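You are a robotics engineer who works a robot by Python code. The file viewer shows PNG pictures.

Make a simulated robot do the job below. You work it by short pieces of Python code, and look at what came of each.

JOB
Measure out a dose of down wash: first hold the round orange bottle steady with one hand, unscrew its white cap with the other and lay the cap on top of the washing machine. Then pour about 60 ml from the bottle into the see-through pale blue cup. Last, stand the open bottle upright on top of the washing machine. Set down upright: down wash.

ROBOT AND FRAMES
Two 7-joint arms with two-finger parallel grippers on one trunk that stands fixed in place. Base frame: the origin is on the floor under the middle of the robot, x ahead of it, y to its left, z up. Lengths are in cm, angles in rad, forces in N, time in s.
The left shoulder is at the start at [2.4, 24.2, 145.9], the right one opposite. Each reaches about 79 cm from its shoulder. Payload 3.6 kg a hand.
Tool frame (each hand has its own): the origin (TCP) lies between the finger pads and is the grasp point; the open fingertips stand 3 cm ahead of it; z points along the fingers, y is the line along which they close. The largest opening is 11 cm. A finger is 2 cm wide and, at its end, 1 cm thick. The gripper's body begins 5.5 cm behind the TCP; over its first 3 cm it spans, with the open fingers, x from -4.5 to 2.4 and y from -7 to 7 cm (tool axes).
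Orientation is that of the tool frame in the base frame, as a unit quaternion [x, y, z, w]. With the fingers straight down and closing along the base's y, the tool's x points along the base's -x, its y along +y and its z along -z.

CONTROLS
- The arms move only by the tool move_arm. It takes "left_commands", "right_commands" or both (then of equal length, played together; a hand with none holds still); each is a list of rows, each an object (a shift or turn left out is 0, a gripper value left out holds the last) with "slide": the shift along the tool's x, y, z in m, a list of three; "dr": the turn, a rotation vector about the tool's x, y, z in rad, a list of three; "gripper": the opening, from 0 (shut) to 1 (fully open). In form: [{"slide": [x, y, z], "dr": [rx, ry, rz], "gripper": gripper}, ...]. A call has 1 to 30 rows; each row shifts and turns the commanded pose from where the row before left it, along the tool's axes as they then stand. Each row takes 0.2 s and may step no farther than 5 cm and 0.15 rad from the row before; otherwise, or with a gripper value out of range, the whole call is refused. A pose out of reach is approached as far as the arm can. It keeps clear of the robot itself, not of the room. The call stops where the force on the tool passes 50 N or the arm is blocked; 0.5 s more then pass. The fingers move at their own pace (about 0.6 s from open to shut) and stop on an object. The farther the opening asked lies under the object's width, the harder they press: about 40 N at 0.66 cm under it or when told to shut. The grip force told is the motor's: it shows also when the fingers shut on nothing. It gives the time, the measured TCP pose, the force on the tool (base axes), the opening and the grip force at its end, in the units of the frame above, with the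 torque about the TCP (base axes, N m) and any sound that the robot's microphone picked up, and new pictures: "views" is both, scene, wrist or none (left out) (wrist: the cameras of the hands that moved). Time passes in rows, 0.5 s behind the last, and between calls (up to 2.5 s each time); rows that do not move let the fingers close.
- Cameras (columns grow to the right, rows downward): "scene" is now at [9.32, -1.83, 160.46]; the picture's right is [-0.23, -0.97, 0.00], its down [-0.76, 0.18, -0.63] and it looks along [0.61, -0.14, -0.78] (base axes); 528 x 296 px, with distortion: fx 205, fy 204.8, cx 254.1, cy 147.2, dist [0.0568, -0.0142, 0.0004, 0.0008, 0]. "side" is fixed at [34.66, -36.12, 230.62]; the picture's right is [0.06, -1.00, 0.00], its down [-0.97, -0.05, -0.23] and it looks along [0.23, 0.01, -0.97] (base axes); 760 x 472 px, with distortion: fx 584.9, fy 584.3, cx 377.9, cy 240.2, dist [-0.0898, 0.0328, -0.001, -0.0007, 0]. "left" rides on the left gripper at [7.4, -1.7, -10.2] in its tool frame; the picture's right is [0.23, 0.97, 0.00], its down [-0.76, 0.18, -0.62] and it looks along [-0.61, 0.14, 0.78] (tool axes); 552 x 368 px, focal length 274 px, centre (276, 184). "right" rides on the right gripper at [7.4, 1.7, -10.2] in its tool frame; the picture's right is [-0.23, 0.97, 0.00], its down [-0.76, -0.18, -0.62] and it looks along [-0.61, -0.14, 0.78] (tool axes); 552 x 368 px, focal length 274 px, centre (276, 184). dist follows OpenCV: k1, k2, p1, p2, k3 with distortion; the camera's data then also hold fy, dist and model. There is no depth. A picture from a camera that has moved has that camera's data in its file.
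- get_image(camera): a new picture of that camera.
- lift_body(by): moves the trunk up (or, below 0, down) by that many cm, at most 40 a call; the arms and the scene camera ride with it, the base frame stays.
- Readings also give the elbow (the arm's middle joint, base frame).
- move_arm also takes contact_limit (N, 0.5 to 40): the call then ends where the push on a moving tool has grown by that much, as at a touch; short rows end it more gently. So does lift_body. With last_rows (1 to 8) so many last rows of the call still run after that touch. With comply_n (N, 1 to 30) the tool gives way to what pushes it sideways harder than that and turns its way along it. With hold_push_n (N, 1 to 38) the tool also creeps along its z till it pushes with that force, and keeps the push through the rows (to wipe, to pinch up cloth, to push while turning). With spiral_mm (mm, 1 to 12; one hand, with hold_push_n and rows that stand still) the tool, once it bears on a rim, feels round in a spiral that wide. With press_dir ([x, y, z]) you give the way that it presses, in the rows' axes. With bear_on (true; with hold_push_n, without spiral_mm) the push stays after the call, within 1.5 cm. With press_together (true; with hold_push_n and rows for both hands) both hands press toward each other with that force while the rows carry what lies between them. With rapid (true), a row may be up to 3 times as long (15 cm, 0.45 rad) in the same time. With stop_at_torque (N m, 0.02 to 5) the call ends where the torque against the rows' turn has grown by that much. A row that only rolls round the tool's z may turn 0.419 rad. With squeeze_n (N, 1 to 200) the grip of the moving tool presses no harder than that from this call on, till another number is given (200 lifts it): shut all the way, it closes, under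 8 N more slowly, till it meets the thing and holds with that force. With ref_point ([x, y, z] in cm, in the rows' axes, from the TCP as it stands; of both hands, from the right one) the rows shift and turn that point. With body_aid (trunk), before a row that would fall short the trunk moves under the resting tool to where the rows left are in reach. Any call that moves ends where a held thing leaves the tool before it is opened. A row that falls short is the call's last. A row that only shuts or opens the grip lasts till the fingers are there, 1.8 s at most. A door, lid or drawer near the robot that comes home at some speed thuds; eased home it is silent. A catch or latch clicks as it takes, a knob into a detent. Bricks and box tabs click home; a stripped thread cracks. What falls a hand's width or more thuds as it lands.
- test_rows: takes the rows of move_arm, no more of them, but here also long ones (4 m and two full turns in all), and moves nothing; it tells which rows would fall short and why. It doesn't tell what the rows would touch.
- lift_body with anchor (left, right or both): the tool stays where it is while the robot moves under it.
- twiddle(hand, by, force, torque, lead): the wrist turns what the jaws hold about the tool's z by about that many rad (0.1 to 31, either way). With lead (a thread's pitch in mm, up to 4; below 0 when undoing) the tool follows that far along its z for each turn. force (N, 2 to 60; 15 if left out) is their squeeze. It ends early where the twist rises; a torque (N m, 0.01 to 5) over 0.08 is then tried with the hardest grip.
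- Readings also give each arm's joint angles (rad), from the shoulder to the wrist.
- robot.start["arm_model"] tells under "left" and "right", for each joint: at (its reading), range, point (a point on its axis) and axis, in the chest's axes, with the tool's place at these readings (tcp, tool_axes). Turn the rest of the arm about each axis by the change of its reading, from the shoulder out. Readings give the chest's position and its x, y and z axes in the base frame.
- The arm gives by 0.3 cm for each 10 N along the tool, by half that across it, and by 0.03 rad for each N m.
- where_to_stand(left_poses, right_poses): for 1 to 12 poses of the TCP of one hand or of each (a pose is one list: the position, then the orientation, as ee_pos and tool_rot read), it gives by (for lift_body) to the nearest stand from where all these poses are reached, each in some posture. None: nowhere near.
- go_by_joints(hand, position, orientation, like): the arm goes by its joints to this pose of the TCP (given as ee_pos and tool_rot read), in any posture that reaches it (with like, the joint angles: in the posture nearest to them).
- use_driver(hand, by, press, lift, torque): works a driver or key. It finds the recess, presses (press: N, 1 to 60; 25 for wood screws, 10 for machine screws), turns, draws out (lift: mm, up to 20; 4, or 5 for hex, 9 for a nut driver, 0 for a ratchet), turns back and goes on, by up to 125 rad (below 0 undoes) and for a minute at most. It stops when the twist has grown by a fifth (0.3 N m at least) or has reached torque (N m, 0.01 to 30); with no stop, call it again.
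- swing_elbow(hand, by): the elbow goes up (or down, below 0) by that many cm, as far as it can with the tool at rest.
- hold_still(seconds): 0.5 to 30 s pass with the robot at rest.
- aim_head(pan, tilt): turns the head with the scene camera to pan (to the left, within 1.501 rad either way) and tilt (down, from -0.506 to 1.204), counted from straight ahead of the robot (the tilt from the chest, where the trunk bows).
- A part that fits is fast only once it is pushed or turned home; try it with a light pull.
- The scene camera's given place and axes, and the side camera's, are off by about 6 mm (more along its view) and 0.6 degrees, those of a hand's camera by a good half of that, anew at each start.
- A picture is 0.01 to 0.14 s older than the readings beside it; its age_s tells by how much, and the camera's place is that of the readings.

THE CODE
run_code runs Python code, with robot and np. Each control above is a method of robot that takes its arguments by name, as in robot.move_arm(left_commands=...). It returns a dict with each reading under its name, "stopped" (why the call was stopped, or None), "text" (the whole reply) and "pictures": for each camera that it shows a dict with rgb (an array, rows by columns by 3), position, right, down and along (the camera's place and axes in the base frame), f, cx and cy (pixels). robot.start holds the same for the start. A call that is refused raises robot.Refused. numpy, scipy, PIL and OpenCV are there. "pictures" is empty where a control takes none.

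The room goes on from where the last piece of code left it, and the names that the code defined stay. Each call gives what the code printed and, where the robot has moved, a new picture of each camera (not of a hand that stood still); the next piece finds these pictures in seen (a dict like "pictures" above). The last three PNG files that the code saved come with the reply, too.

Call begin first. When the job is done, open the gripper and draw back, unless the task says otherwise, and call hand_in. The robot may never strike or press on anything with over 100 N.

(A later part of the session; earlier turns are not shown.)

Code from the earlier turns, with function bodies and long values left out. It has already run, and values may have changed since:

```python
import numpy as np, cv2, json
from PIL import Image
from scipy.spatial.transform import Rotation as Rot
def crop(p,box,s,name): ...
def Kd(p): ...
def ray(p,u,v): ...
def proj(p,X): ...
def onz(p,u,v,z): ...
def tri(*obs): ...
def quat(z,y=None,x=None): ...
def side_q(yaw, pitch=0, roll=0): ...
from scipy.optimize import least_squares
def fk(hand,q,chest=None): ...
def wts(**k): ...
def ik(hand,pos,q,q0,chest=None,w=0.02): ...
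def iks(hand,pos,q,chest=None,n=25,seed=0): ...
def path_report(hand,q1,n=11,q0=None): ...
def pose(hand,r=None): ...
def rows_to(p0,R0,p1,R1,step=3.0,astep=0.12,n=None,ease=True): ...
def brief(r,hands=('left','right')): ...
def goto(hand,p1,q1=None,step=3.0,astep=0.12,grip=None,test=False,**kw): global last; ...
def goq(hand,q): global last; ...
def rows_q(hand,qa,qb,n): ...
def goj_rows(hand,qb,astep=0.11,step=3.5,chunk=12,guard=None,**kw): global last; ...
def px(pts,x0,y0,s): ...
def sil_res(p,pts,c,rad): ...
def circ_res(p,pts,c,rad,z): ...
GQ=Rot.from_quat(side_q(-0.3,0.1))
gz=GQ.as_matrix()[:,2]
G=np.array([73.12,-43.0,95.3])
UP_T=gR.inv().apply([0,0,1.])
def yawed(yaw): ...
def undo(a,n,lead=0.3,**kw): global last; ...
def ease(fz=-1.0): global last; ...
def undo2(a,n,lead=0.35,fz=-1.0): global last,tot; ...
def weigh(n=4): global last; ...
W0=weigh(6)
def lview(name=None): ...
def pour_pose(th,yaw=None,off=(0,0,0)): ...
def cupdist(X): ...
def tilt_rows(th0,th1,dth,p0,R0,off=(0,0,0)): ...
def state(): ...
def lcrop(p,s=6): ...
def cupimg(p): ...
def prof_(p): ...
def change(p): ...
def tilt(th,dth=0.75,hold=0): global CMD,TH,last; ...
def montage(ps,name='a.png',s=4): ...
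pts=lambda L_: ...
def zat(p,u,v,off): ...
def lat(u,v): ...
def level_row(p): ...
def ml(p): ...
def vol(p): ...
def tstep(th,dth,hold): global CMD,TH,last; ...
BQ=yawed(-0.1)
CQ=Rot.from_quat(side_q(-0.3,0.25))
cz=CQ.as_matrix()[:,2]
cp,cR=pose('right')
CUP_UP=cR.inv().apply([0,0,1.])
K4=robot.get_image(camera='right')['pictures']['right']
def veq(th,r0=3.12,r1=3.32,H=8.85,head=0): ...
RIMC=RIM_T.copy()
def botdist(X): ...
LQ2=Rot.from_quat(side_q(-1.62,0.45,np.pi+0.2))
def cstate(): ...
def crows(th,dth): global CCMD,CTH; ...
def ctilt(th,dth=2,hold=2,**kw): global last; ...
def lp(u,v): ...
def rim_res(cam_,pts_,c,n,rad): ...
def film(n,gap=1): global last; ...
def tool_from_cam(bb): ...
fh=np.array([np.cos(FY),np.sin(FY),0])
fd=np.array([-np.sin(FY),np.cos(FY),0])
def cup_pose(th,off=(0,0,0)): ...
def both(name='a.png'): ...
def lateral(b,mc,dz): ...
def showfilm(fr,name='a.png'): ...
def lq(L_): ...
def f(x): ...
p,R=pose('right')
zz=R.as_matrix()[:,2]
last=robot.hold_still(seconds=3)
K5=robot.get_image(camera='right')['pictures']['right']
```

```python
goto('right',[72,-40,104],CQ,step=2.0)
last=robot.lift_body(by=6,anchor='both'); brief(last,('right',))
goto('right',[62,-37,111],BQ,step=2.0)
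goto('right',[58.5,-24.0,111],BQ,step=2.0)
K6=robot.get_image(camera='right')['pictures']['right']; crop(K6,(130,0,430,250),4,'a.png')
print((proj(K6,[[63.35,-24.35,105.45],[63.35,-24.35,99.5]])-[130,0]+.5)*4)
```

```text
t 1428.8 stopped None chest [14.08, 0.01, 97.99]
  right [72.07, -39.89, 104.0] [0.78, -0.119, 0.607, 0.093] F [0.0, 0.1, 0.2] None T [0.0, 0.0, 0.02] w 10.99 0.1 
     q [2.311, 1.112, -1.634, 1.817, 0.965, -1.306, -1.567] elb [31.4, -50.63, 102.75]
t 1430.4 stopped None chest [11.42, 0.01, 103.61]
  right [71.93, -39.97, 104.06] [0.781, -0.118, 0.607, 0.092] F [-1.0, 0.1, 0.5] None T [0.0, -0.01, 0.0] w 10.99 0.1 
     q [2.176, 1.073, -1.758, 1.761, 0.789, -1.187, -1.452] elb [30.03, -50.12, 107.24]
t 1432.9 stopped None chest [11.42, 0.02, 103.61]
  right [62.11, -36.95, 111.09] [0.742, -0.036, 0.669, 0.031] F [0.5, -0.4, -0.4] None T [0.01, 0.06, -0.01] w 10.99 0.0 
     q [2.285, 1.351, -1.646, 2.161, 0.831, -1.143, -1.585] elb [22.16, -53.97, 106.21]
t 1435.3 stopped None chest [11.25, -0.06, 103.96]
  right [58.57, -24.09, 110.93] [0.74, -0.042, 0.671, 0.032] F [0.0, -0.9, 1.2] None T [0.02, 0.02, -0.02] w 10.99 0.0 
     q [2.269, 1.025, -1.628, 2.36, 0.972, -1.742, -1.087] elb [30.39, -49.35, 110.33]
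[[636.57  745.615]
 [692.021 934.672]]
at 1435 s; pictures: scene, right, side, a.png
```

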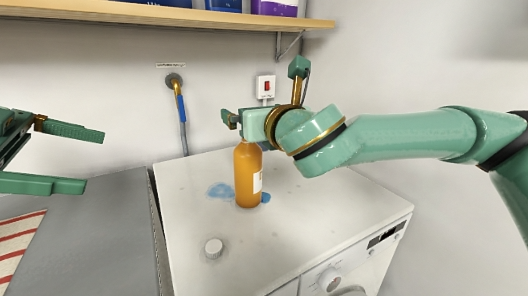

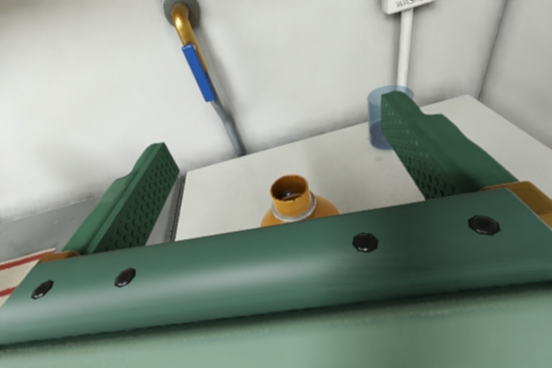

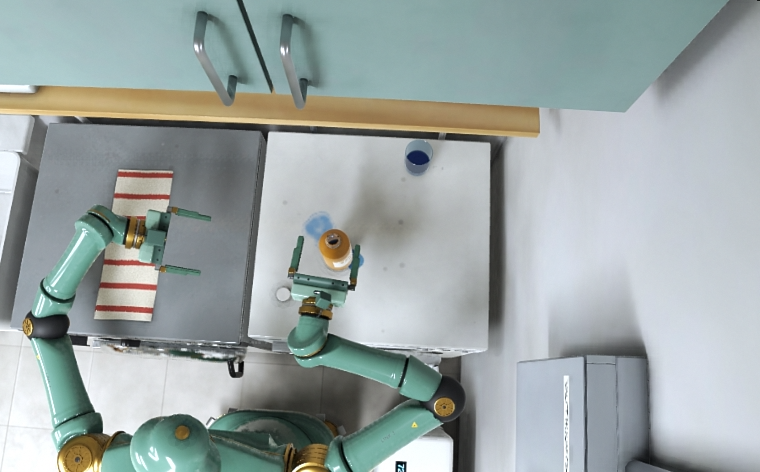

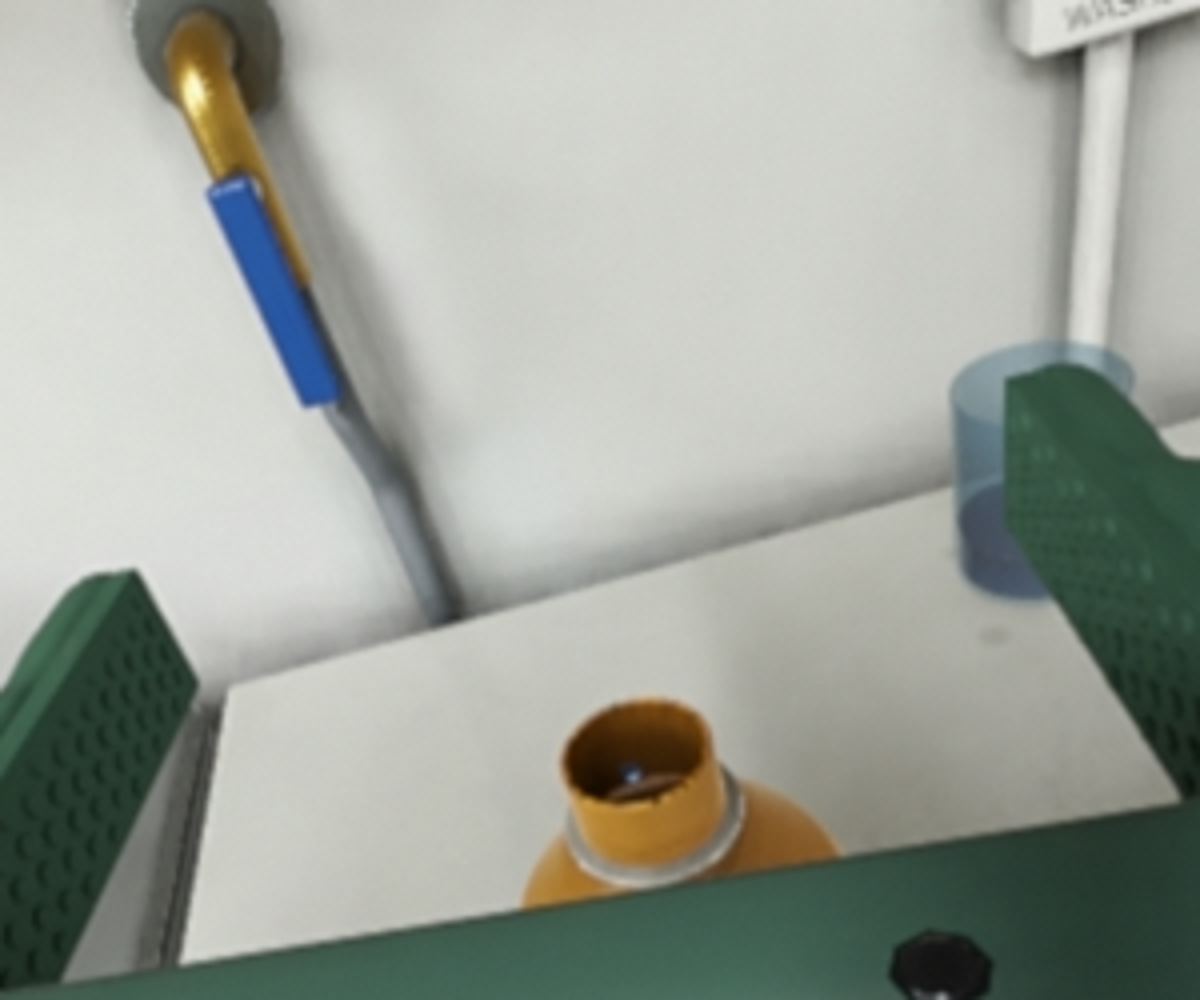

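```python
goto('right',[60.2,-24.05,104],BQ,step=1.5,contact_limit=3)
if not last['stopped']: goto('right',[60.2,-24.05,95.6],BQ,step=1.5,contact_limit=3)
last=robot.hold_still(seconds=1)
```

```text
t 1438.6 stopped None chest [11.24, -0.06, 103.96]
  right [60.1, -23.92, 104.05] [0.741, -0.04, 0.67, 0.035] F [-0.8, 0.0, 0.4] None T [0.03, 0.0, 0.01] w 10.99 0.1 
     q [2.096, 1.014, -1.709, 2.353, 0.731, -1.719, -1.009] elb [31.57, -49.15, 106.97]
t 1442.7 stopped None chest [11.24, -0.05, 103.94]
  right [60.19, -24.22, 95.62] [0.741, -0.037, 0.67, 0.033] F [0.8, 0.5, -0.6] None T [0.01, 0.0, -0.01] w 10.99 0.0 
     q [1.909, 1.011, -1.833, 2.334, 0.436, -1.703, -0.88] elb [31.97, -49.1, 103.25]
at 1444 s; pictures: scene, right, side
```

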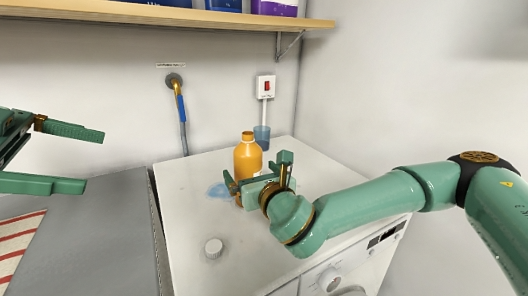

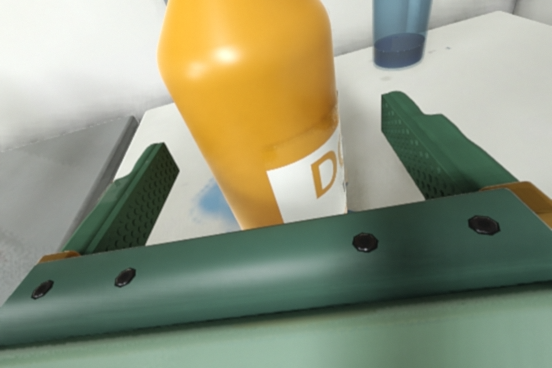

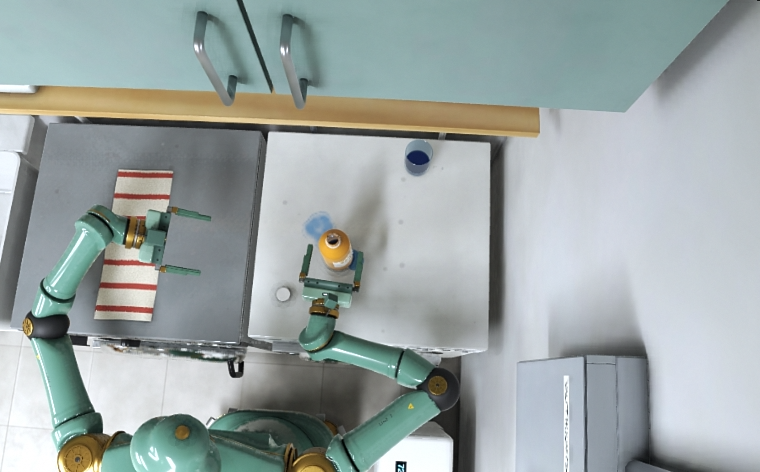

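```python
goto('right',[63.3,-24.38,95.3],BQ,step=0.8,contact_limit=3)
last=robot.move_arm(right_commands=[{'gripper':0.72},{}])
last=robot.move_arm(right_commands=[{'gripper':0.0}]+[{}]*5,squeeze_n=12); brief(last,('right',))
last=robot.move_arm(right_commands=[{'gripper':0.0}]+[{}]*3,squeeze_n=32); brief(last,('right',))
p,R=pose('right'); BZ=p[2]; BR=R
goto('right',p+[0,0,2.5],R,step=0.8)
W3=weigh(6); print('missing from bottle g',(W0-W3)/9.81*1000)
```

```text
t 1445.7 stopped None chest [11.28, 0.01, 103.88]
  right [63.38, -24.36, 95.12] [0.741, -0.04, 0.669, 0.035] F [0.8, 0.1, 0.7] None T [-0.03, -0.03, 0.01] w 10.99 0.1 
     q [1.934, 0.96, -1.852, 2.213, 0.417, -1.616, -0.894] elb [33.39, -48.09, 103.41]
t 1449.8 stopped None chest [11.28, 0.0, 103.88]
  right [63.5, -24.25, 95.2] [0.74, -0.042, 0.67, 0.035] F [-0.1, -1.1, 0.3] [-0.25, -0.04, 0.1] T [0.0, -0.02, -0.01] w 7.02 12.4 
     q [1.93, 0.962, -1.848, 2.213, 0.414, -1.616, -0.894] elb [33.39, -48.09, 103.41]
t 1450.6 stopped None chest [11.29, 0.0, 103.88]
  right [63.49, -24.21, 95.2] [0.74, -0.042, 0.67, 0.035] F [0.5, -0.6, 0.1] [-0.03, 0.07, 0.19] T [0.0, -0.03, 0.02] w 6.99 31.2 
     q [1.93, 0.96, -1.848, 2.213, 0.415, -1.618, -0.892] elb [33.39, -48.09, 103.41]
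t 1452.3 stopped None chest [11.3, 0.0, 103.88]
  right [63.5, -24.25, 97.61] [0.741, -0.041, 0.67, 0.034] F [0.5, -0.3, -1.6] None T [0.03, -0.01, -0.03] w 6.99 30.6 
     q [1.977, 0.972, -1.812, 2.229, 0.487, -1.611, -0.942] elb [32.98, -48.34, 104.44]
Fz [-2.24 -2.26 -2.27 -2.31 -2.27 -2.23] mean [ 0.013  0.003 -2.263]
missing from bottle g 71.35575942915393
at 1632 s; pictures: scene, right, side
```

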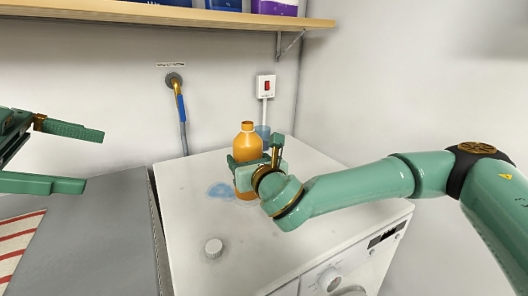

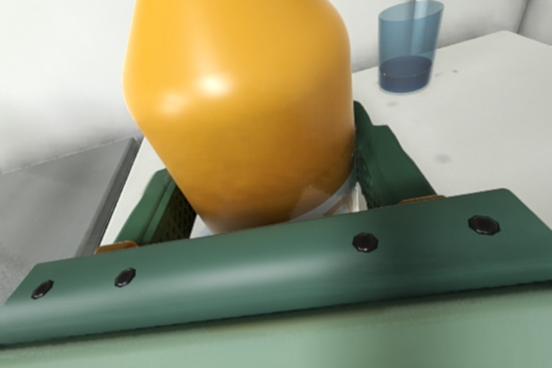

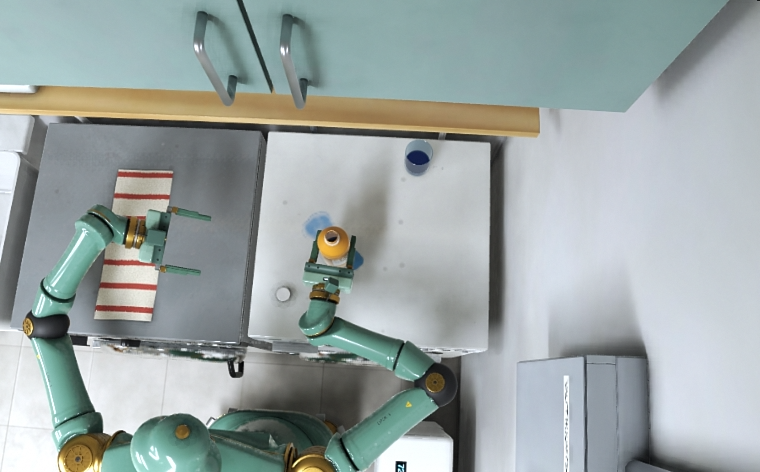

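```python
FR_=Rot.from_rotvec([0,0,-0.2])*BR
goto('right',[73.1,-43.0,97.7],FR_,step=1.3,astep=0.05)
goto('right',[73.1,-43.0,BZ+0.7],FR_,step=0.8)
goto('right',[73.1,-43.0,BZ-0.4],FR_,step=0.15,contact_limit=2.0)
for i in range(5):
    last=robot.hold_still(seconds=1); print(last['right_ee_pos'],last['right_mean force'])
    if last['right_mean force'][2]>-0.6: break
    last=robot.move_arm(right_commands=[{'slide':list(-UP_T*0.0006)},{}])
```

```text
t 1636.9 stopped None chest [11.02, 0.05, 104.25]
  right [72.94, -43.02, 97.88] [0.733, -0.111, 0.663, 0.1] F [-1.1, -0.2, -2.2] None T [-0.02, 0.0, 0.0] w 6.97 30.3 
     q [2.021, 1.094, -1.881, 1.695, 0.288, -1.031, -1.126] elb [29.56, -50.24, 104.86]
t 1638.2 stopped None chest [11.01, 0.06, 104.25]
  right [73.25, -42.95, 95.9] [0.732, -0.117, 0.664, 0.1] F [-0.7, 0.3, -3.0] None T [0.03, 0.02, 0.02] w 6.97 30.3 
     q [1.967, 1.075, -1.874, 1.67, 0.239, -1.044, -1.063] elb [30.23, -50.37, 104.5]
t 1640.4 stopped stopped in row 8 (right hand): the force on the tool changed by as much as was asked; the commanded pose now lies on the row's line, as far along as the tool got chest [10.99, 0.06, 104.26]
  right [73.14, -42.99, 95.13] [0.732, -0.116, 0.664, 0.1] F [0.3, -0.2, -1.0] None T [-0.04, 0.01, 0.04] w 6.97 30.6 
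     q [1.951, 1.079, -1.874, 1.674, 0.22, -1.047, -1.049] elb [30.04, -50.06, 103.77]
[73.14, -43.0, 95.13] [0.15, -0.06, -0.41]
at 1641 s; pictures: scene, right, side
```

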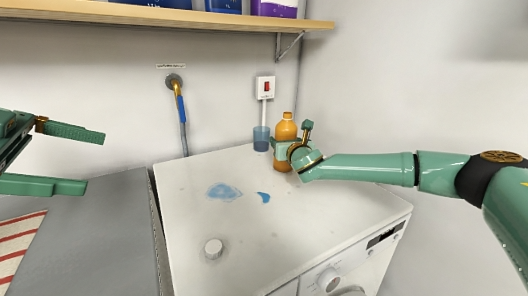

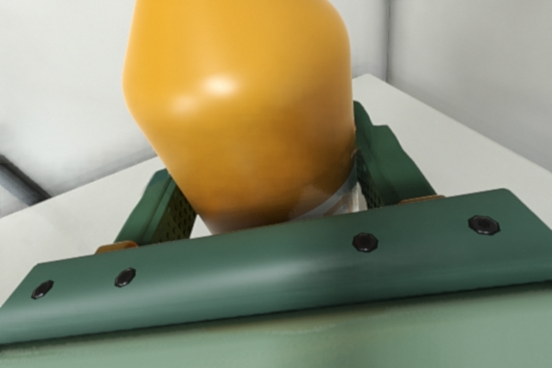

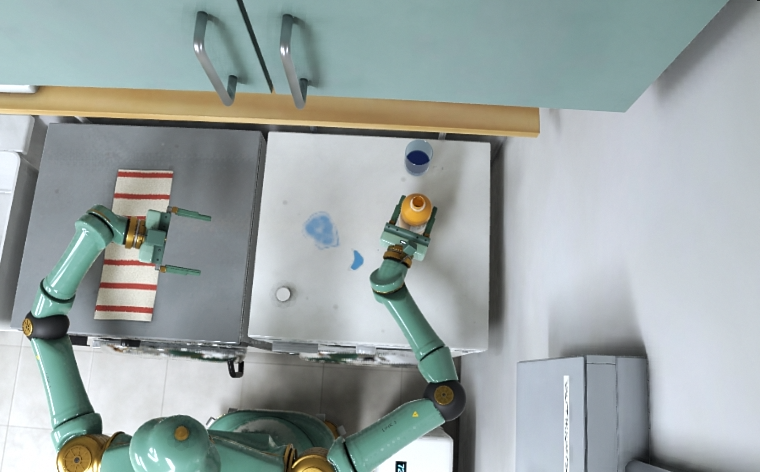

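```python
last=robot.move_arm(right_commands=[{'gripper':0.66},{'gripper':0.72},{'gripper':0.85},{'gripper':1.0},{}]); brief(last,('right',))
p,R=pose('right'); h=np.array([np.cos(-0.3),np.sin(-0.3),0])
goto('right',p-11*h+[0,0,1.5],FR_,step=1.2)
goto('right',[64,-28,99],side_q(-0.4,0.1),step=1.5)
KV=[]
def grab():
    ims=[robot.get_image(camera='right')['pictures']['right'] for _ in range(5)]
    d=dict(ims[0]); d['rgb']=np.mean([i['rgb'] for i in ims],0).astype(np.uint8); return d
goto('right',[77,-29,96],side_q(-0.72,0.0),step=1.5); last=robot.hold_still(seconds=1); KV.append(grab())
goto('right',[83,-32,94],side_q(-0.85,0.0),step=1.2); last=robot.hold_still(seconds=1); KV.append(grab())
crop(KV[0],(220,20,420,220),5,'a.png'); crop(KV[1],(220,20,420,220),5,'b.png')
```

```text
t 1642.5 stopped None chest [10.98, 0.07, 104.26]
  right [73.12, -43.0, 95.15] [0.731, -0.115, 0.665, 0.101] F [0.7, 0.1, 0.2] [0.1, -0.04, -0.12] T [0.0, -0.01, -0.03] w 10.98 0.1 
     q [1.948, 1.079, -1.873, 1.674, 0.215, -1.047, -1.047] elb [29.89, -50.26, 104.11]
t 1645.8 stopped None chest [10.98, 0.07, 104.26]
  right [62.74, -39.62, 96.79] [0.731, -0.119, 0.664, 0.105] F [0.1, -0.5, 0.0] None T [0.03, -0.02, -0.02] w 10.98 0.1 
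     q [1.934, 1.3, -1.812, 2.159, 0.335, -1.388, -1.033] elb [24.09, -53.53, 103.65]
t 1648.3 stopped None chest [11.13, -0.05, 104.07]
  right [63.78, -28.01, 98.88] [0.729, -0.145, 0.656, 0.131] F [0.1, 0.3, 0.2] None T [0.04, 0.02, 0.01] w 10.98 0.1 
     q [1.93, 0.913, -1.716, 2.161, 0.735, -1.997, -0.799] elb [34.08, -47.31, 104.27]
t 1651.3 stopped None chest [10.93, 0.15, 104.35]
  right [76.93, -29.15, 96.04] [0.662, -0.25, 0.661, 0.25] F [0.0, -0.5, -1.0] None T [0.01, -0.02, -0.01] w 10.98 0.1 
     q [1.838, 0.471, -1.759, 1.321, 0.635, -1.915, -0.744] elb [41.91, -35.76, 102.16]
t 1654.4 stopped None chest [10.93, 0.14, 104.35]
  right [83.01, -32.02, 94.1] [0.645, -0.291, 0.644, 0.291] F [0.0, 0.2, 0.1] None T [-0.04, -0.02, -0.01] w 10.98 0.0 
     q [1.792, 0.197, -1.822, 0.66, 0.557, -1.557, -0.874] elb [43.66, -27.49, 100.67]
at 1655 s; pictures: scene, right, side, a.png, b.png
```

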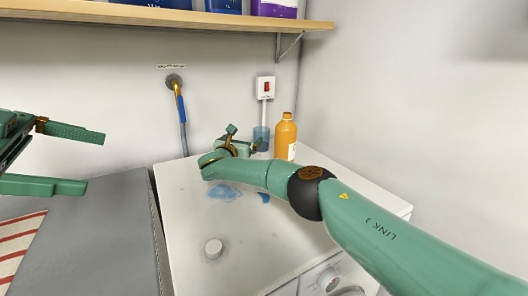

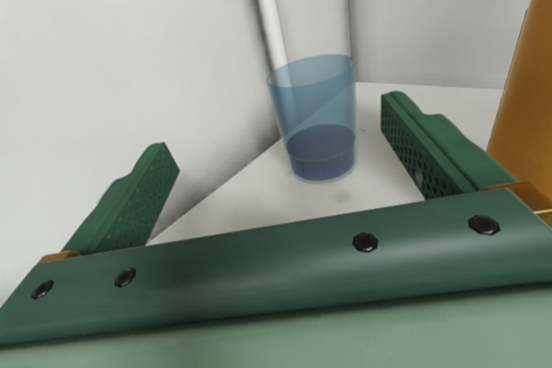

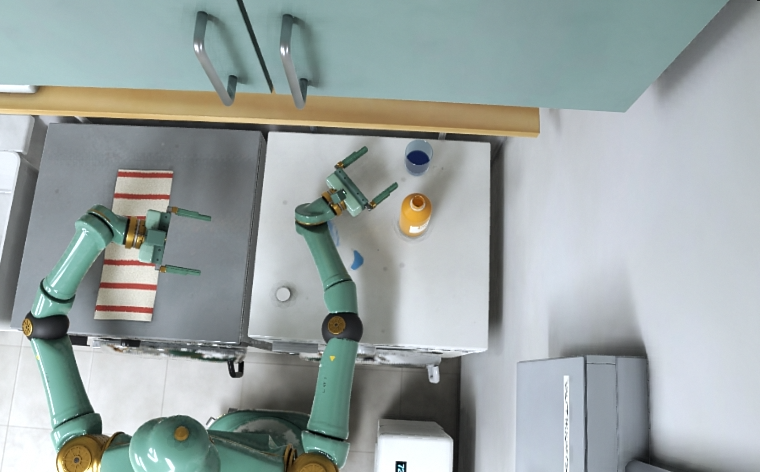

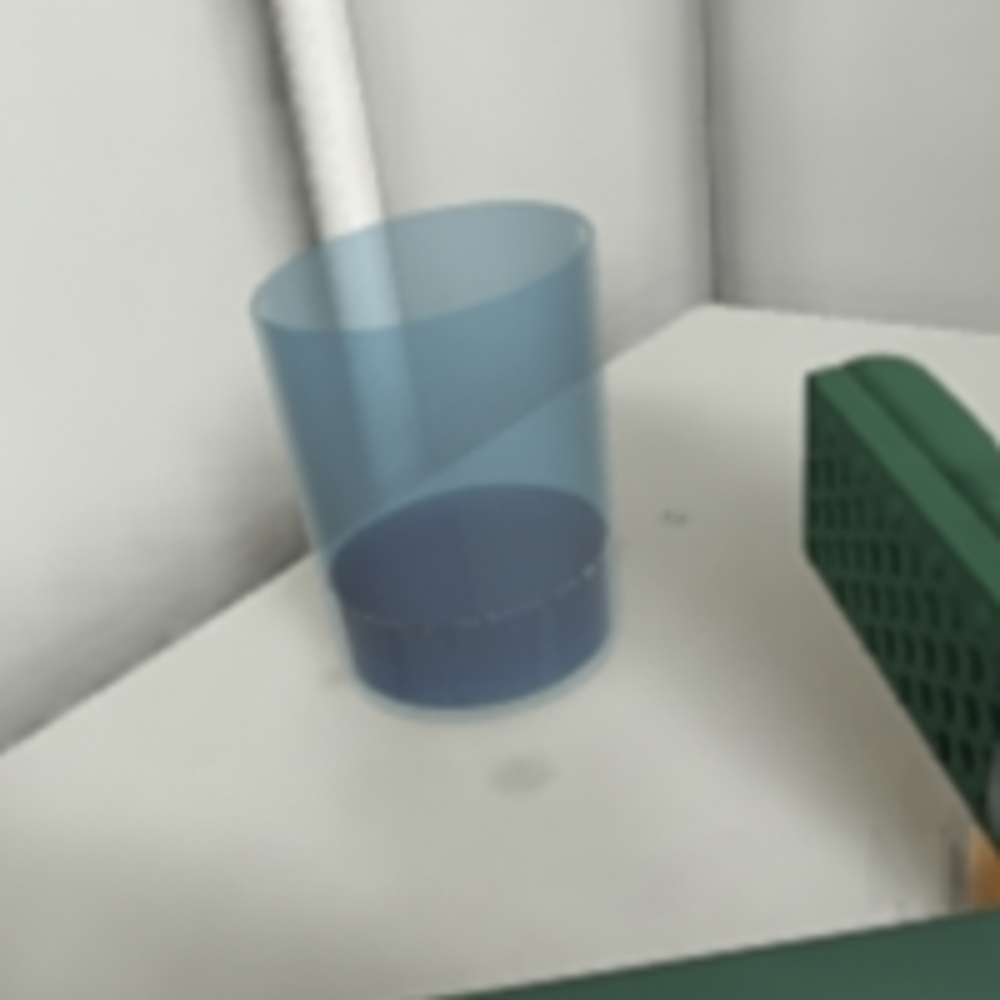

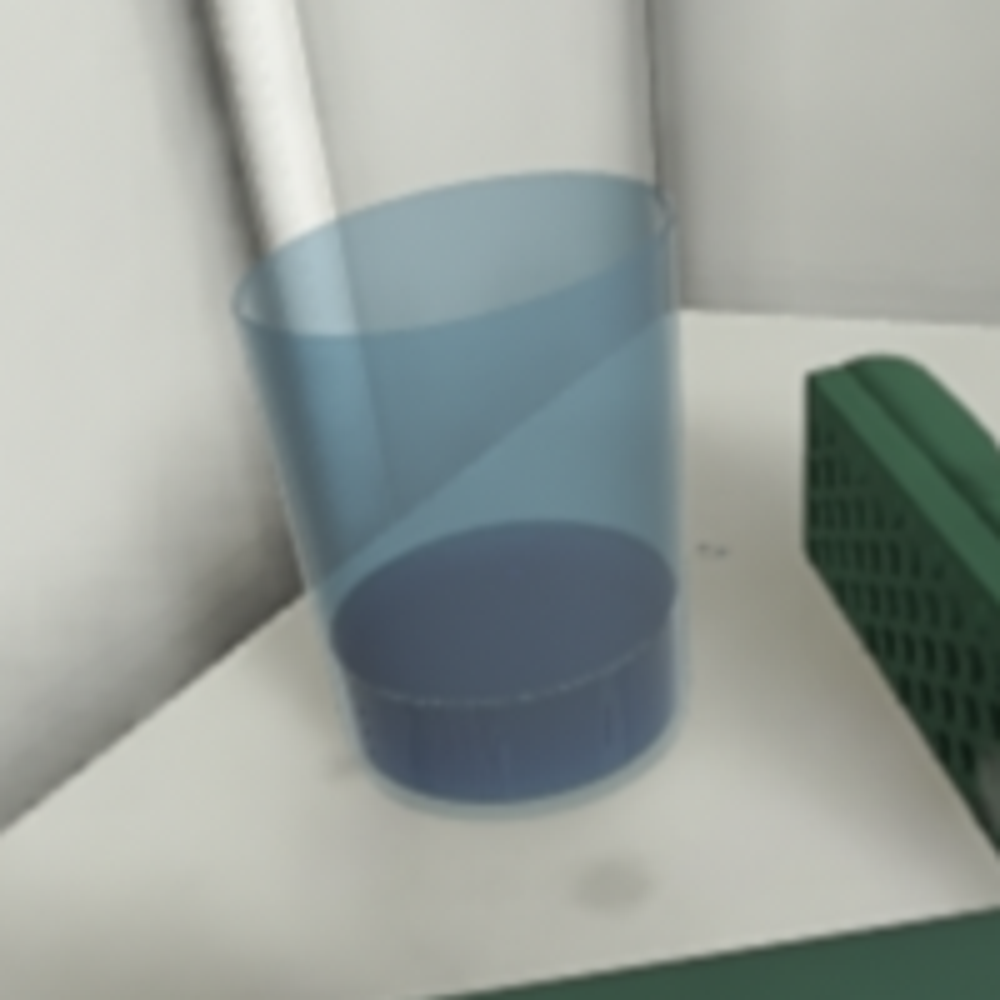

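```python
OB=[(KV[0],(220,20,5),dict(rim=[(248,305),(280,268),(340,235),(420,210),(510,200),(570,208),(596,232)],top=[(329,575),(360,530),(420,499),(500,484),(570,494),(608,532),(380,617),(450,624),(520,609),(590,571)],lb=[(370,685),(420,705),(470,707),(540,690),(590,660)],b=[(380,709),(430,722),(480,722),(550,705),(600,674)])),
    (KV[1],(220,20,5),dict(rim=[(232,305),(265,259),(340,216),(440,183),(560,169),(640,180),(678,210)],top=[(331,638),(365,580),(440,538),(540,519),(620,531),(665,562),(400,696),(470,703),(550,693),(630,655)],lb=[(385,775),(440,799),(500,803),(580,787),(645,750)],b=[(390,798),(440,816),(500,821),(590,803),(660,762)])),
    (K5,(190,10,6),dict(rim=[(90,375),(125,290),(210,208),(330,143),(450,107),(570,93),(690,116),(755,165),(778,225)],top=[(318,800),(350,712),(430,645),(520,603),(620,589),(720,613),(785,675)],lb=[(420,1000),(490,1036),(570,1044),(670,1020),(760,960)],b=[(430,1030),(490,1058),(570,1067),(680,1043),(770,980)]))]
def f(x):
    rt,rb_,H,rl1,rl0,zl0,zl1=x[:7]; o=[]
    for i,(p,cr,d) in enumerate(OB):
        c=x[7+3*i:9+3*i]; z0=x[9+3*i]
        o+=circ_res(p,px(d['rim'],*cr),c,rt,z0+H)+circ_res(p,px(d['top'],*cr),c,rl1,z0+zl1)+circ_res(p,px(d['lb'],*cr),c,rl0,z0+zl0)+circ_res(p,px(d['b'],*cr),c,rb_,z0)
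    o+=[100*(rb_+(rt-rb_)*5.5/H-3.455),50*((rl1-rl0)-(rt-rb_)*(zl1-zl0)/H)]
    return np.array(o)
s=least_squares(f,[3.55,3.3,9.2,3.15,3.1,0.35,2.4]+[89.3,-43.4,85.3]*3); print(s.x,s.fun.std())
rt,rb_,H,rl1,rl0,zl0,zl1=s.x[:7]; print('depth',zl1-zl0,'ml',np.pi*(zl1-zl0)*(rl1**2+rl1*rl0+rl0**2)/3)
for th in (64.6,67.76,69.6): print(th,[round(veq(th,rl0,rl0+(rt-rb_)*(H-zl0)/H,H-zl0,hd),1) for hd in (0,0.1)])
```

```text
[  3.559   3.302   9.259   3.227   3.163   0.347   2.615  89.39  -43.513  85.337  89.394 -43.568  85.388  89.467 -43.336  85.258] 0.27404830583518697
depth 2.267385059290226 ml 72.7223414870466
64.6 [np.float64(82.0), np.float64(87.4)]
67.76 [np.float64(66.4), np.float64(71.4)]
69.6 [np.float64(57.8), np.float64(62.7)]
at 1655 s; pictures: none, as the robot has not moved
```

```python
goto('right',[64,-28,99],side_q(-0.4,0.1),step=1.5)
goto('right',G-gz*10.5+[0,0,0.5],GQ,step=1.5)
goto('right',G-gz*6,GQ,step=1.5,contact_limit=3)
last=robot.hold_still(seconds=1)
```

```text
t 1659.2 stopped None chest [11.1, -0.05, 104.07]
  right [64.25, -27.6, 98.8] [0.724, -0.149, 0.659, 0.135] F [0.0, 0.2, -0.5] None T [0.01, 0.0, 0.01] w 10.98 0.0 
     q [1.93, 0.885, -1.731, 2.135, 0.733, -2.016, -0.771] elb [35.08, -46.6, 104.2]
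t 1661.9 stopped None chest [11.1, -0.0, 104.32]
  right [62.99, -40.32, 96.93] [0.733, -0.111, 0.663, 0.101] F [-0.7, 1.0, 0.6] None T [-0.02, -0.01, -0.02] w 10.98 0.0 
     q [1.988, 1.312, -1.857, 2.14, 0.325, -1.319, -1.063] elb [23.54, -53.64, 103.88]
t 1664.3 stopped None chest [11.1, 0.01, 104.32]
  right [67.51, -40.93, 95.9] [0.734, -0.111, 0.663, 0.101] F [0.1, 0.1, 0.0] None T [0.0, 0.0, 0.0] w 10.98 0.1 
     q [1.951, 1.206, -1.845, 1.948, 0.278, -1.216, -1.059] elb [26.72, -52.16, 104.04]
at 1665 s; pictures: scene, right, side
```

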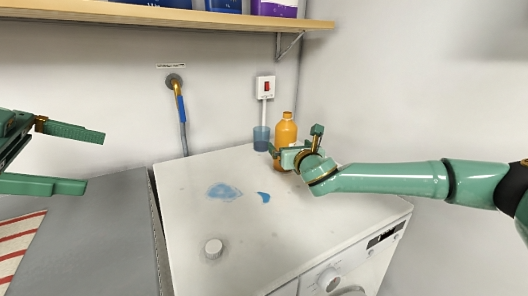

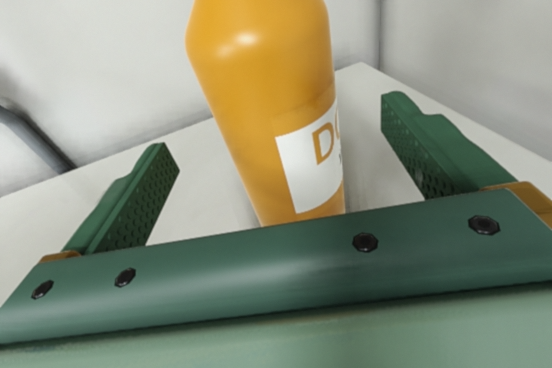

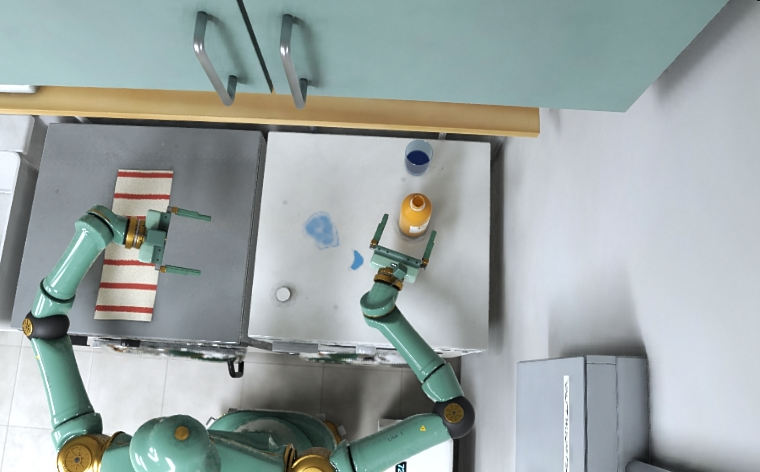

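```python
def grip_bottle():
    global last
    last=robot.move_arm(right_commands=[{'gripper':0.72},{}])
    last=robot.move_arm(right_commands=[{'gripper':0.0}]+[{}]*5,squeeze_n=12)
    last=robot.move_arm(right_commands=[{'gripper':0.0}]+[{}]*3,squeeze_n=32); brief(last,('right',))
    assert 6.8<last['right_width']<7.2
    return pose('right')
def set_down(xy,z,R,up,thr):
    global last
    goto('right',[*xy,z+0.7],R,step=0.8)
    goto('right',[*xy,z-0.4],R,step=0.15,contact_limit=2.0)
    for i in range(6):
        last=robot.hold_still(seconds=1); print(last['right_ee_pos'],last['right_mean force'])
        if last['right_mean force'][2]>thr: return True
        last=robot.move_arm(right_commands=[{'slide':list(-up*0.0006)},{}])
    return False
def release():
    global last
    last=robot.move_arm(right_commands=[{'gripper':0.62},{'gripper':0.66},{'gripper':0.72},{'gripper':0.85},{'gripper':1.0},{}]); brief(last,('right',))
goto('right',G,GQ,step=1.0,contact_limit=3)
p,R=grip_bottle(); R2=Rot.from_rotvec([0,0,0.2])*R; B2=np.array([63.5,-22.0])
goto('right',p+[0,0,2.5],R,step=0.8)
goto('right',[*B2,p[2]+2.5],R2,step=1.3,astep=0.05)
assert set_down(B2,p[2],R2,UP_T,-0.6)
release(); pB,RB=pose('right'); h=np.array([np.cos(-0.1),np.sin(-0.1),0])
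goto('right',pB-3*h+[0,0,0.5],BQ,step=1.0)
goto('right',pB-3*h+[0,0,15],BQ,step=2.0)
goto('right',[66,-39,109],CQ,step=2.0)
last=robot.lift_body(by=-7,anchor='both'); brief(last,('right',))
CG=np.array([89.65,-43.5,90.9]); goto('right',[76,-40,98],CQ,step=2.0); goto('right',CG-9*cz,CQ,step=1.5)
last=robot.hold_still(seconds=1)
```

```text
t 1668.3 stopped None chest [11.09, 0.01, 104.36]
  right [72.99, -43.08, 95.22] [0.734, -0.111, 0.663, 0.101] F [0.2, 0.5, 0.5] None T [0.01, -0.01, 0.02] w 10.98 0.0 
     q [1.958, 1.084, -1.878, 1.672, 0.216, -1.026, -1.066] elb [30.27, -50.17, 104.09]
t 1672.8 stopped None chest [11.09, -0.0, 104.35]
  right [73.05, -43.07, 95.28] [0.732, -0.112, 0.664, 0.1] F [-0.1, -0.6, 0.8] [0.1, -0.46, 0.06] T [-0.06, -0.05, -0.04] w 6.98 31.6 
     q [1.953, 1.086, -1.873, 1.674, 0.209, -1.028, -1.059] elb [29.99, -50.39, 103.95]
t 1674.5 stopped None chest [11.11, -0.0, 104.35]
  right [73.12, -43.06, 97.75] [0.733, -0.112, 0.664, 0.099] F [0.1, -0.2, -1.8] None T [0.02, 0.02, -0.01] w 6.98 31.1 
     q [2.002, 1.094, -1.859, 1.688, 0.284, -1.025, -1.136] elb [29.55, -50.46, 105.05]
t 1679.2 stopped None chest [11.13, 0.02, 104.33]
  right [63.36, -21.99, 97.77] [0.742, -0.037, 0.669, 0.032] F [-0.1, 0.3, -2.4] None T [-0.01, 0.0, 0.0] w 6.98 30.8 
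     q [1.95, 0.904, -1.791, 2.218, 0.517, -1.677, -0.918] elb [34.51, -46.91, 104.36]
t 1680.8 stopped None chest [11.11, 0.01, 104.33]
  right [63.45, -22.15, 95.89] [0.74, -0.035, 0.671, 0.032] F [0.0, 0.4, -1.6] None T [0.02, 0.02, 0.01] w 6.98 31.1 
     q [1.904, 0.899, -1.81, 2.203, 0.45, -1.674, -0.892] elb [34.86, -46.89, 103.4]
t 1683.1 stopped stopped in row 8 (right hand): the force on the tool changed by as much as was asked; the commanded pose now lies on the row's line, as far along as the tool got chest [11.11, 0.01, 104.33]
  right [63.61, -22.04, 95.29] [0.738, -0.039, 0.672, 0.033] F [0.9, -1.0, -0.7] None T [-0.03, 0.03, -0.02] w 6.98 30.9 
     q [1.885, 0.888, -1.81, 2.194, 0.436, -1.684, -0.874] elb [34.77, -46.6, 102.92]
[63.61, -22.04, 95.29] [0.14, -0.09, -1.05]
[63.61, -22.04, 95.29] [0.21, -0.28, -1.29]
[63.62, -22.07, 95.29] [0.62, -0.31, 2.96]
t 1689.8 stopped None chest [11.09, 0.01, 104.34]
  right [63.56, -21.95, 95.42] [0.74, -0.039, 0.67, 0.033] F [-0.8, -0.5, -0.2] [0.1, -0.15, -0.12] T [0.0, -0.02, 0.03] w 10.99 0.0 
     q [1.885, 0.89, -1.806, 2.194, 0.443, -1.681, -0.881] elb [34.81, -46.49, 103.07]
t 1691.7 stopped None chest [11.1, 0.02, 104.34]
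  right [60.62, -21.71, 95.69] [0.74, -0.039, 0.67, 0.033] F [0.1, -0.3, 0.1] None T [0.01, 0.02, -0.01] w 10.99 0.0 
     q [1.859, 0.918, -1.78, 2.306, 0.485, -1.798, -0.855] elb [34.05, -47.21, 102.22]
t 1694.5 stopped None chest [11.48, -0.01, 103.39]
  right [60.25, -21.68, 110.39] [0.74, -0.042, 0.671, 0.036] F [0.8, 0.3, -0.7] None T [0.02, 0.01, 0.0] w 10.99 0.0 
     q [2.189, 0.92, -1.536, 2.29, 0.991, -1.819, -1.087] elb [33.47, -47.22, 109.08]
t 1697.7 stopped None chest [11.14, -0.09, 104.05]
  right [66.2, -39.12, 108.97] [0.781, -0.119, 0.607, 0.088] F [0.2, -0.2, 0.4] None T [0.01, 0.02, 0.02] w 10.99 0.0 
     q [2.14, 1.182, -1.536, 1.967, 0.962, -1.401, -1.508] elb [27.12, -51.96, 107.07]
t 1699.6 stopped None chest [14.53, -0.04, 96.91]
  right [66.22, -39.03, 108.93] [0.781, -0.118, 0.607, 0.088] F [0.0, -0.4, -0.4] None T [-0.02, 0.01, 0.02] w 10.99 0.0 
     q [2.382, 1.185, -1.447, 1.977, 1.203, -1.553, -1.595] elb [29.46, -51.98, 102.02]
t 1702.1 stopped None chest [14.55, -0.04, 96.9]
  right [76.05, -40.07, 98.09] [0.782, -0.117, 0.605, 0.093] F [-0.1, 0.4, 0.1] None T [0.0, 0.0, 0.01] w 10.99 0.1 
     q [2.11, 1.051, -1.524, 1.705, 0.806, -1.213, -1.573] elb [34.39, -49.82, 98.4]
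t 1704.1 stopped None chest [14.55, -0.04, 96.9]
  right [81.28, -40.98, 93.09] [0.782, -0.117, 0.605, 0.092] F [-0.4, -0.5, -0.2] None T [-0.01, -0.01, -0.01] w 10.99 0.0 
     q [2.005, 0.93, -1.545, 1.456, 0.651, -1.016, -1.583] elb [37.39, -47.58, 96.53]
at 1705 s; pictures: scene, right, side
```

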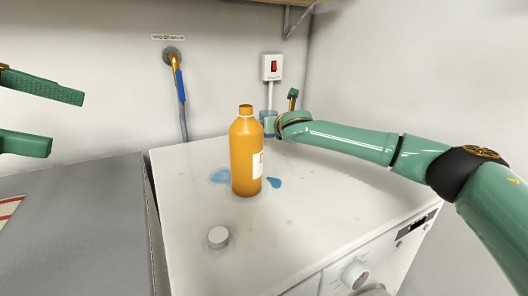

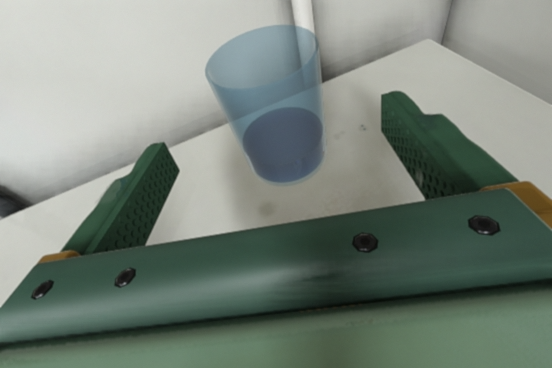

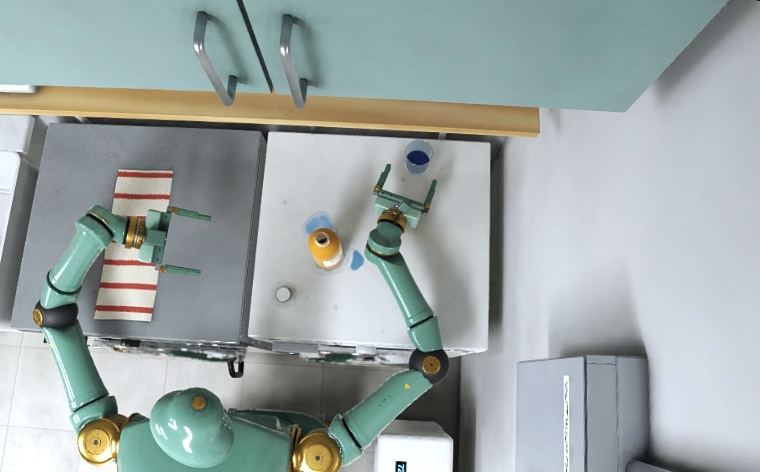

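```python
goto('right',[89.7,-43.52,90.9],CQ,step=0.8,contact_limit=3)
last=robot.move_arm(right_commands=[{'gripper':0.72},{}])
last=robot.move_arm(right_commands=[{'gripper':0.0}]+[{}]*6,squeeze_n=7); brief(last,('right',))
last=robot.move_arm(right_commands=[{'gripper':0.0}]+[{}]*3,squeeze_n=24); brief(last,('right',))
assert 6.6<last['right_width']<7.0
cp2,cR2=pose('right'); K7=robot.get_image(camera='right')['pictures']['right']
goto('right',cp2+[-1.5,0.5,3],cR2,step=0.8)
C4=weigh(6)
Image.fromarray(np.hstack([np.array(Image.fromarray(k['rgb']).crop((130,40,380,250)).resize((750,630),Image.BICUBIC)) for k in (K4,K7)])).save('a.png')
```

```text
t 1709.3 stopped None chest [14.75, 0.09, 96.76]
  right [89.73, -43.61, 90.94] [0.779, -0.122, 0.608, 0.092] F [0.1, -0.3, -1.0] None T [0.0, 0.03, 0.02] w 10.99 0.0 
     q [2.004, 0.635, -1.63, 0.82, 0.648, -0.614, -1.785] elb [43.16, -40.32, 96.45]
t 1712.8 stopped None chest [14.73, 0.09, 96.77]
  right [89.7, -43.6, 90.93] [0.778, -0.122, 0.609, 0.094] F [-0.2, 0.6, 0.5] [0.22, 0.02, 0.24] T [0.02, -0.01, 0.04] w 6.87 8.4 
     q [2.004, 0.637, -1.628, 0.822, 0.644, -0.616, -1.785] elb [43.16, -40.32, 96.45]
t 1713.7 stopped None chest [14.73, 0.08, 96.77]
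  right [89.76, -43.64, 90.94] [0.778, -0.122, 0.609, 0.094] F [-1.0, -0.2, 0.8] [-0.21, 0.01, 0.33] T [-0.04, 0.0, 0.02] w 6.8 22.0 
     q [2.004, 0.634, -1.63, 0.815, 0.648, -0.613, -1.791] elb [43.41, -40.28, 96.12]
t 1715.6 stopped None chest [14.74, 0.08, 96.77]
  right [88.19, -42.9, 93.82] [0.779, -0.121, 0.608, 0.093] F [-0.1, -0.3, -0.5] None T [-0.01, -0.02, 0.01] w 6.8 21.7 
     q [2.054, 0.705, -1.611, 0.974, 0.7, -0.735, -1.784] elb [42.0, -42.37, 97.34]
Fz [-0.95 -0.99 -0.99 -0.98 -0.99 -0.98] mean [ 0.003  0.002 -0.98 ]
at 1896 s; pictures: scene, right, side, a.png
```

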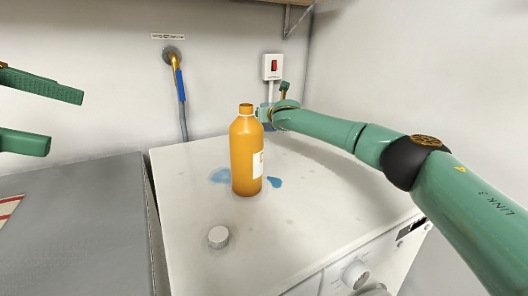

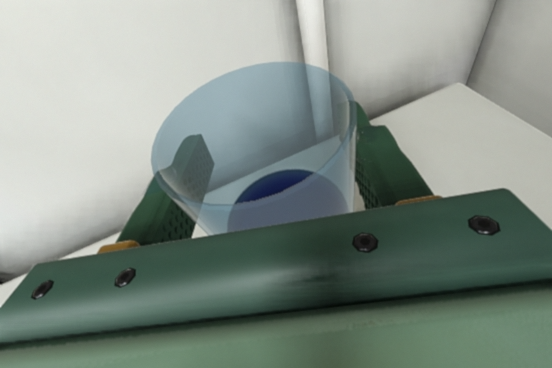

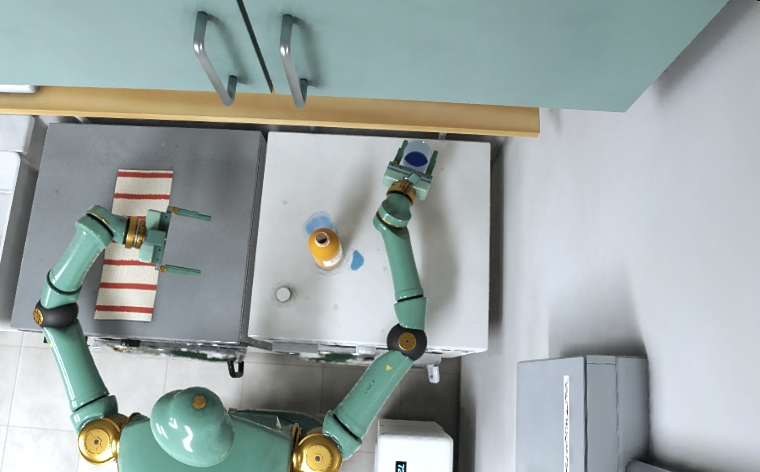

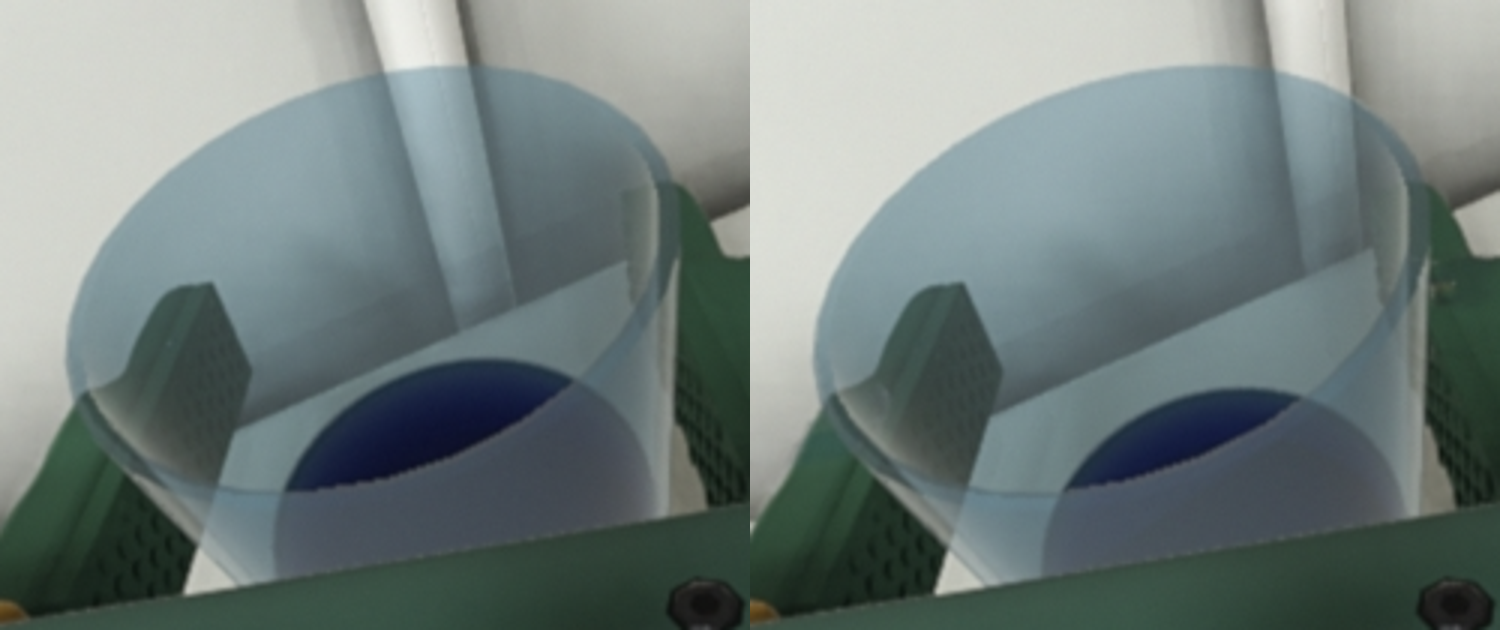

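```python
cR=cR2; CUP_UP=cR.inv().apply([0,0,1.]); FWD_T=cR.inv().apply([np.cos(-0.3),np.sin(-0.3),0]); FLIP_T=RIMC+3.52*FWD_T; CLIP_T=FLIP_T
M=np.array([63.45,-21.7,105.45]); COFF=0.5*fh-0.3*fd
goto('right',[72,-42,103],Rot.from_rotvec([0,0,0.1])*cR,step=1.2)
last=robot.lift_body(by=18.5,anchor='both'); brief(last); assert not last['stopped'] and last['right_elbow'][2]<121
p,R,_=cup_pose(0,COFF)
goto('right',[56,-32,106],R,step=1.2); assert last['right_elbow'][2]<121
goto('right',p,R,step=1.0)
goto('left',[64.0,-6.7,108],LQ2,step=1.5)
last=robot.hold_still(seconds=3)
def lgrab(n=6):
    ims=[lview() for _ in range(n)]; d=dict(ims[0]); d['rgb']=np.mean([i['rgb'] for i in ims],0).astype(np.uint8); return d
LB=lgrab(); LBp=pose('right')
CTH=0; CCMD=pose('right'); ctilt(25,1.5,hold=0); ctilt(50,1.25,hold=1); ctilt(58,0.8,hold=3,contact_limit=2); a,b=both()
```

```text
t 1899.8 stopped None chest [14.82, 0.07, 96.53]
  right [72.04, -42.09, 102.97] [0.784, -0.084, 0.612, 0.063] F [0.0, 0.6, -1.5] None T [-0.03, -0.01, -0.02] w 6.8 22.7 
     q [2.281, 1.201, -1.552, 1.808, 0.99, -1.141, -1.766] elb [29.88, -52.09, 99.99]
t 1903.3 stopped None chest [6.55, -0.04, 115.16]
  left [59.91, 6.08, 108.02] [0.668, 0.52, -0.345, 0.405] F [0.7, 0.2, -0.2] None T [-0.01, 0.01, 0.0] w 10.97 0.0 
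     q [1.478, 0.497, -1.012, 1.241, 2.546, -1.463, -0.799] elb [36.46, 36.9, 108.47]
  right [71.94, -42.17, 102.9] [0.784, -0.082, 0.612, 0.062] F [-0.6, 0.4, -0.8] None T [0.03, -0.02, -0.03] w 6.8 22.4 
     q [1.696, 1.004, -1.721, 1.485, 0.332, -0.782, -1.347] elb [27.61, -48.74, 113.01]
t 1907.6 stopped None chest [6.59, -0.03, 115.15]
  right [56.2, -31.96, 105.88] [0.785, -0.025, 0.618, 0.019] F [0.2, -0.4, -0.8] None T [0.01, 0.0, -0.03] w 6.8 22.4 
     q [1.676, 1.286, -1.649, 2.288, 0.442, -1.25, -1.237] elb [19.84, -53.25, 113.65]
t 1910.6 stopped None chest [6.53, 0.06, 115.0]
  right [55.56, -21.55, 106.15] [0.788, -0.024, 0.615, 0.016] F [0.3, 0.9, -1.0] None T [0.0, 0.01, -0.01] w 6.8 21.9 
     q [1.705, 0.962, -1.66, 2.332, 0.646, -1.702, -1.009] elb [28.58, -48.19, 113.25]
t 1913.3 stopped None chest [6.48, -0.03, 115.19]
  left [64.1, -6.62, 108.05] [0.669, 0.518, -0.349, 0.402] F [1.6, -0.3, -0.5] None T [0.01, -0.05, -0.01] w 10.97 0.1 
     q [1.593, 0.072, -1.04, 0.749, 2.47, -1.443, -0.904] elb [39.6, 23.94, 111.52]
t 1920.0 cmd 25 (24.86, array([ 60.89, -21.9 , 110.  ])) None None
t 1924.3 cmd 50 (49.7, array([ 64.2 , -21.87, 108.24])) None None
t 1927.2 cmd 58 (57.88, array([ 64.53, -21.97, 107.51])) [-0.11, -0.43, -0.59] None
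at 1927 s; pictures: scene, right, left, side, a.png
```

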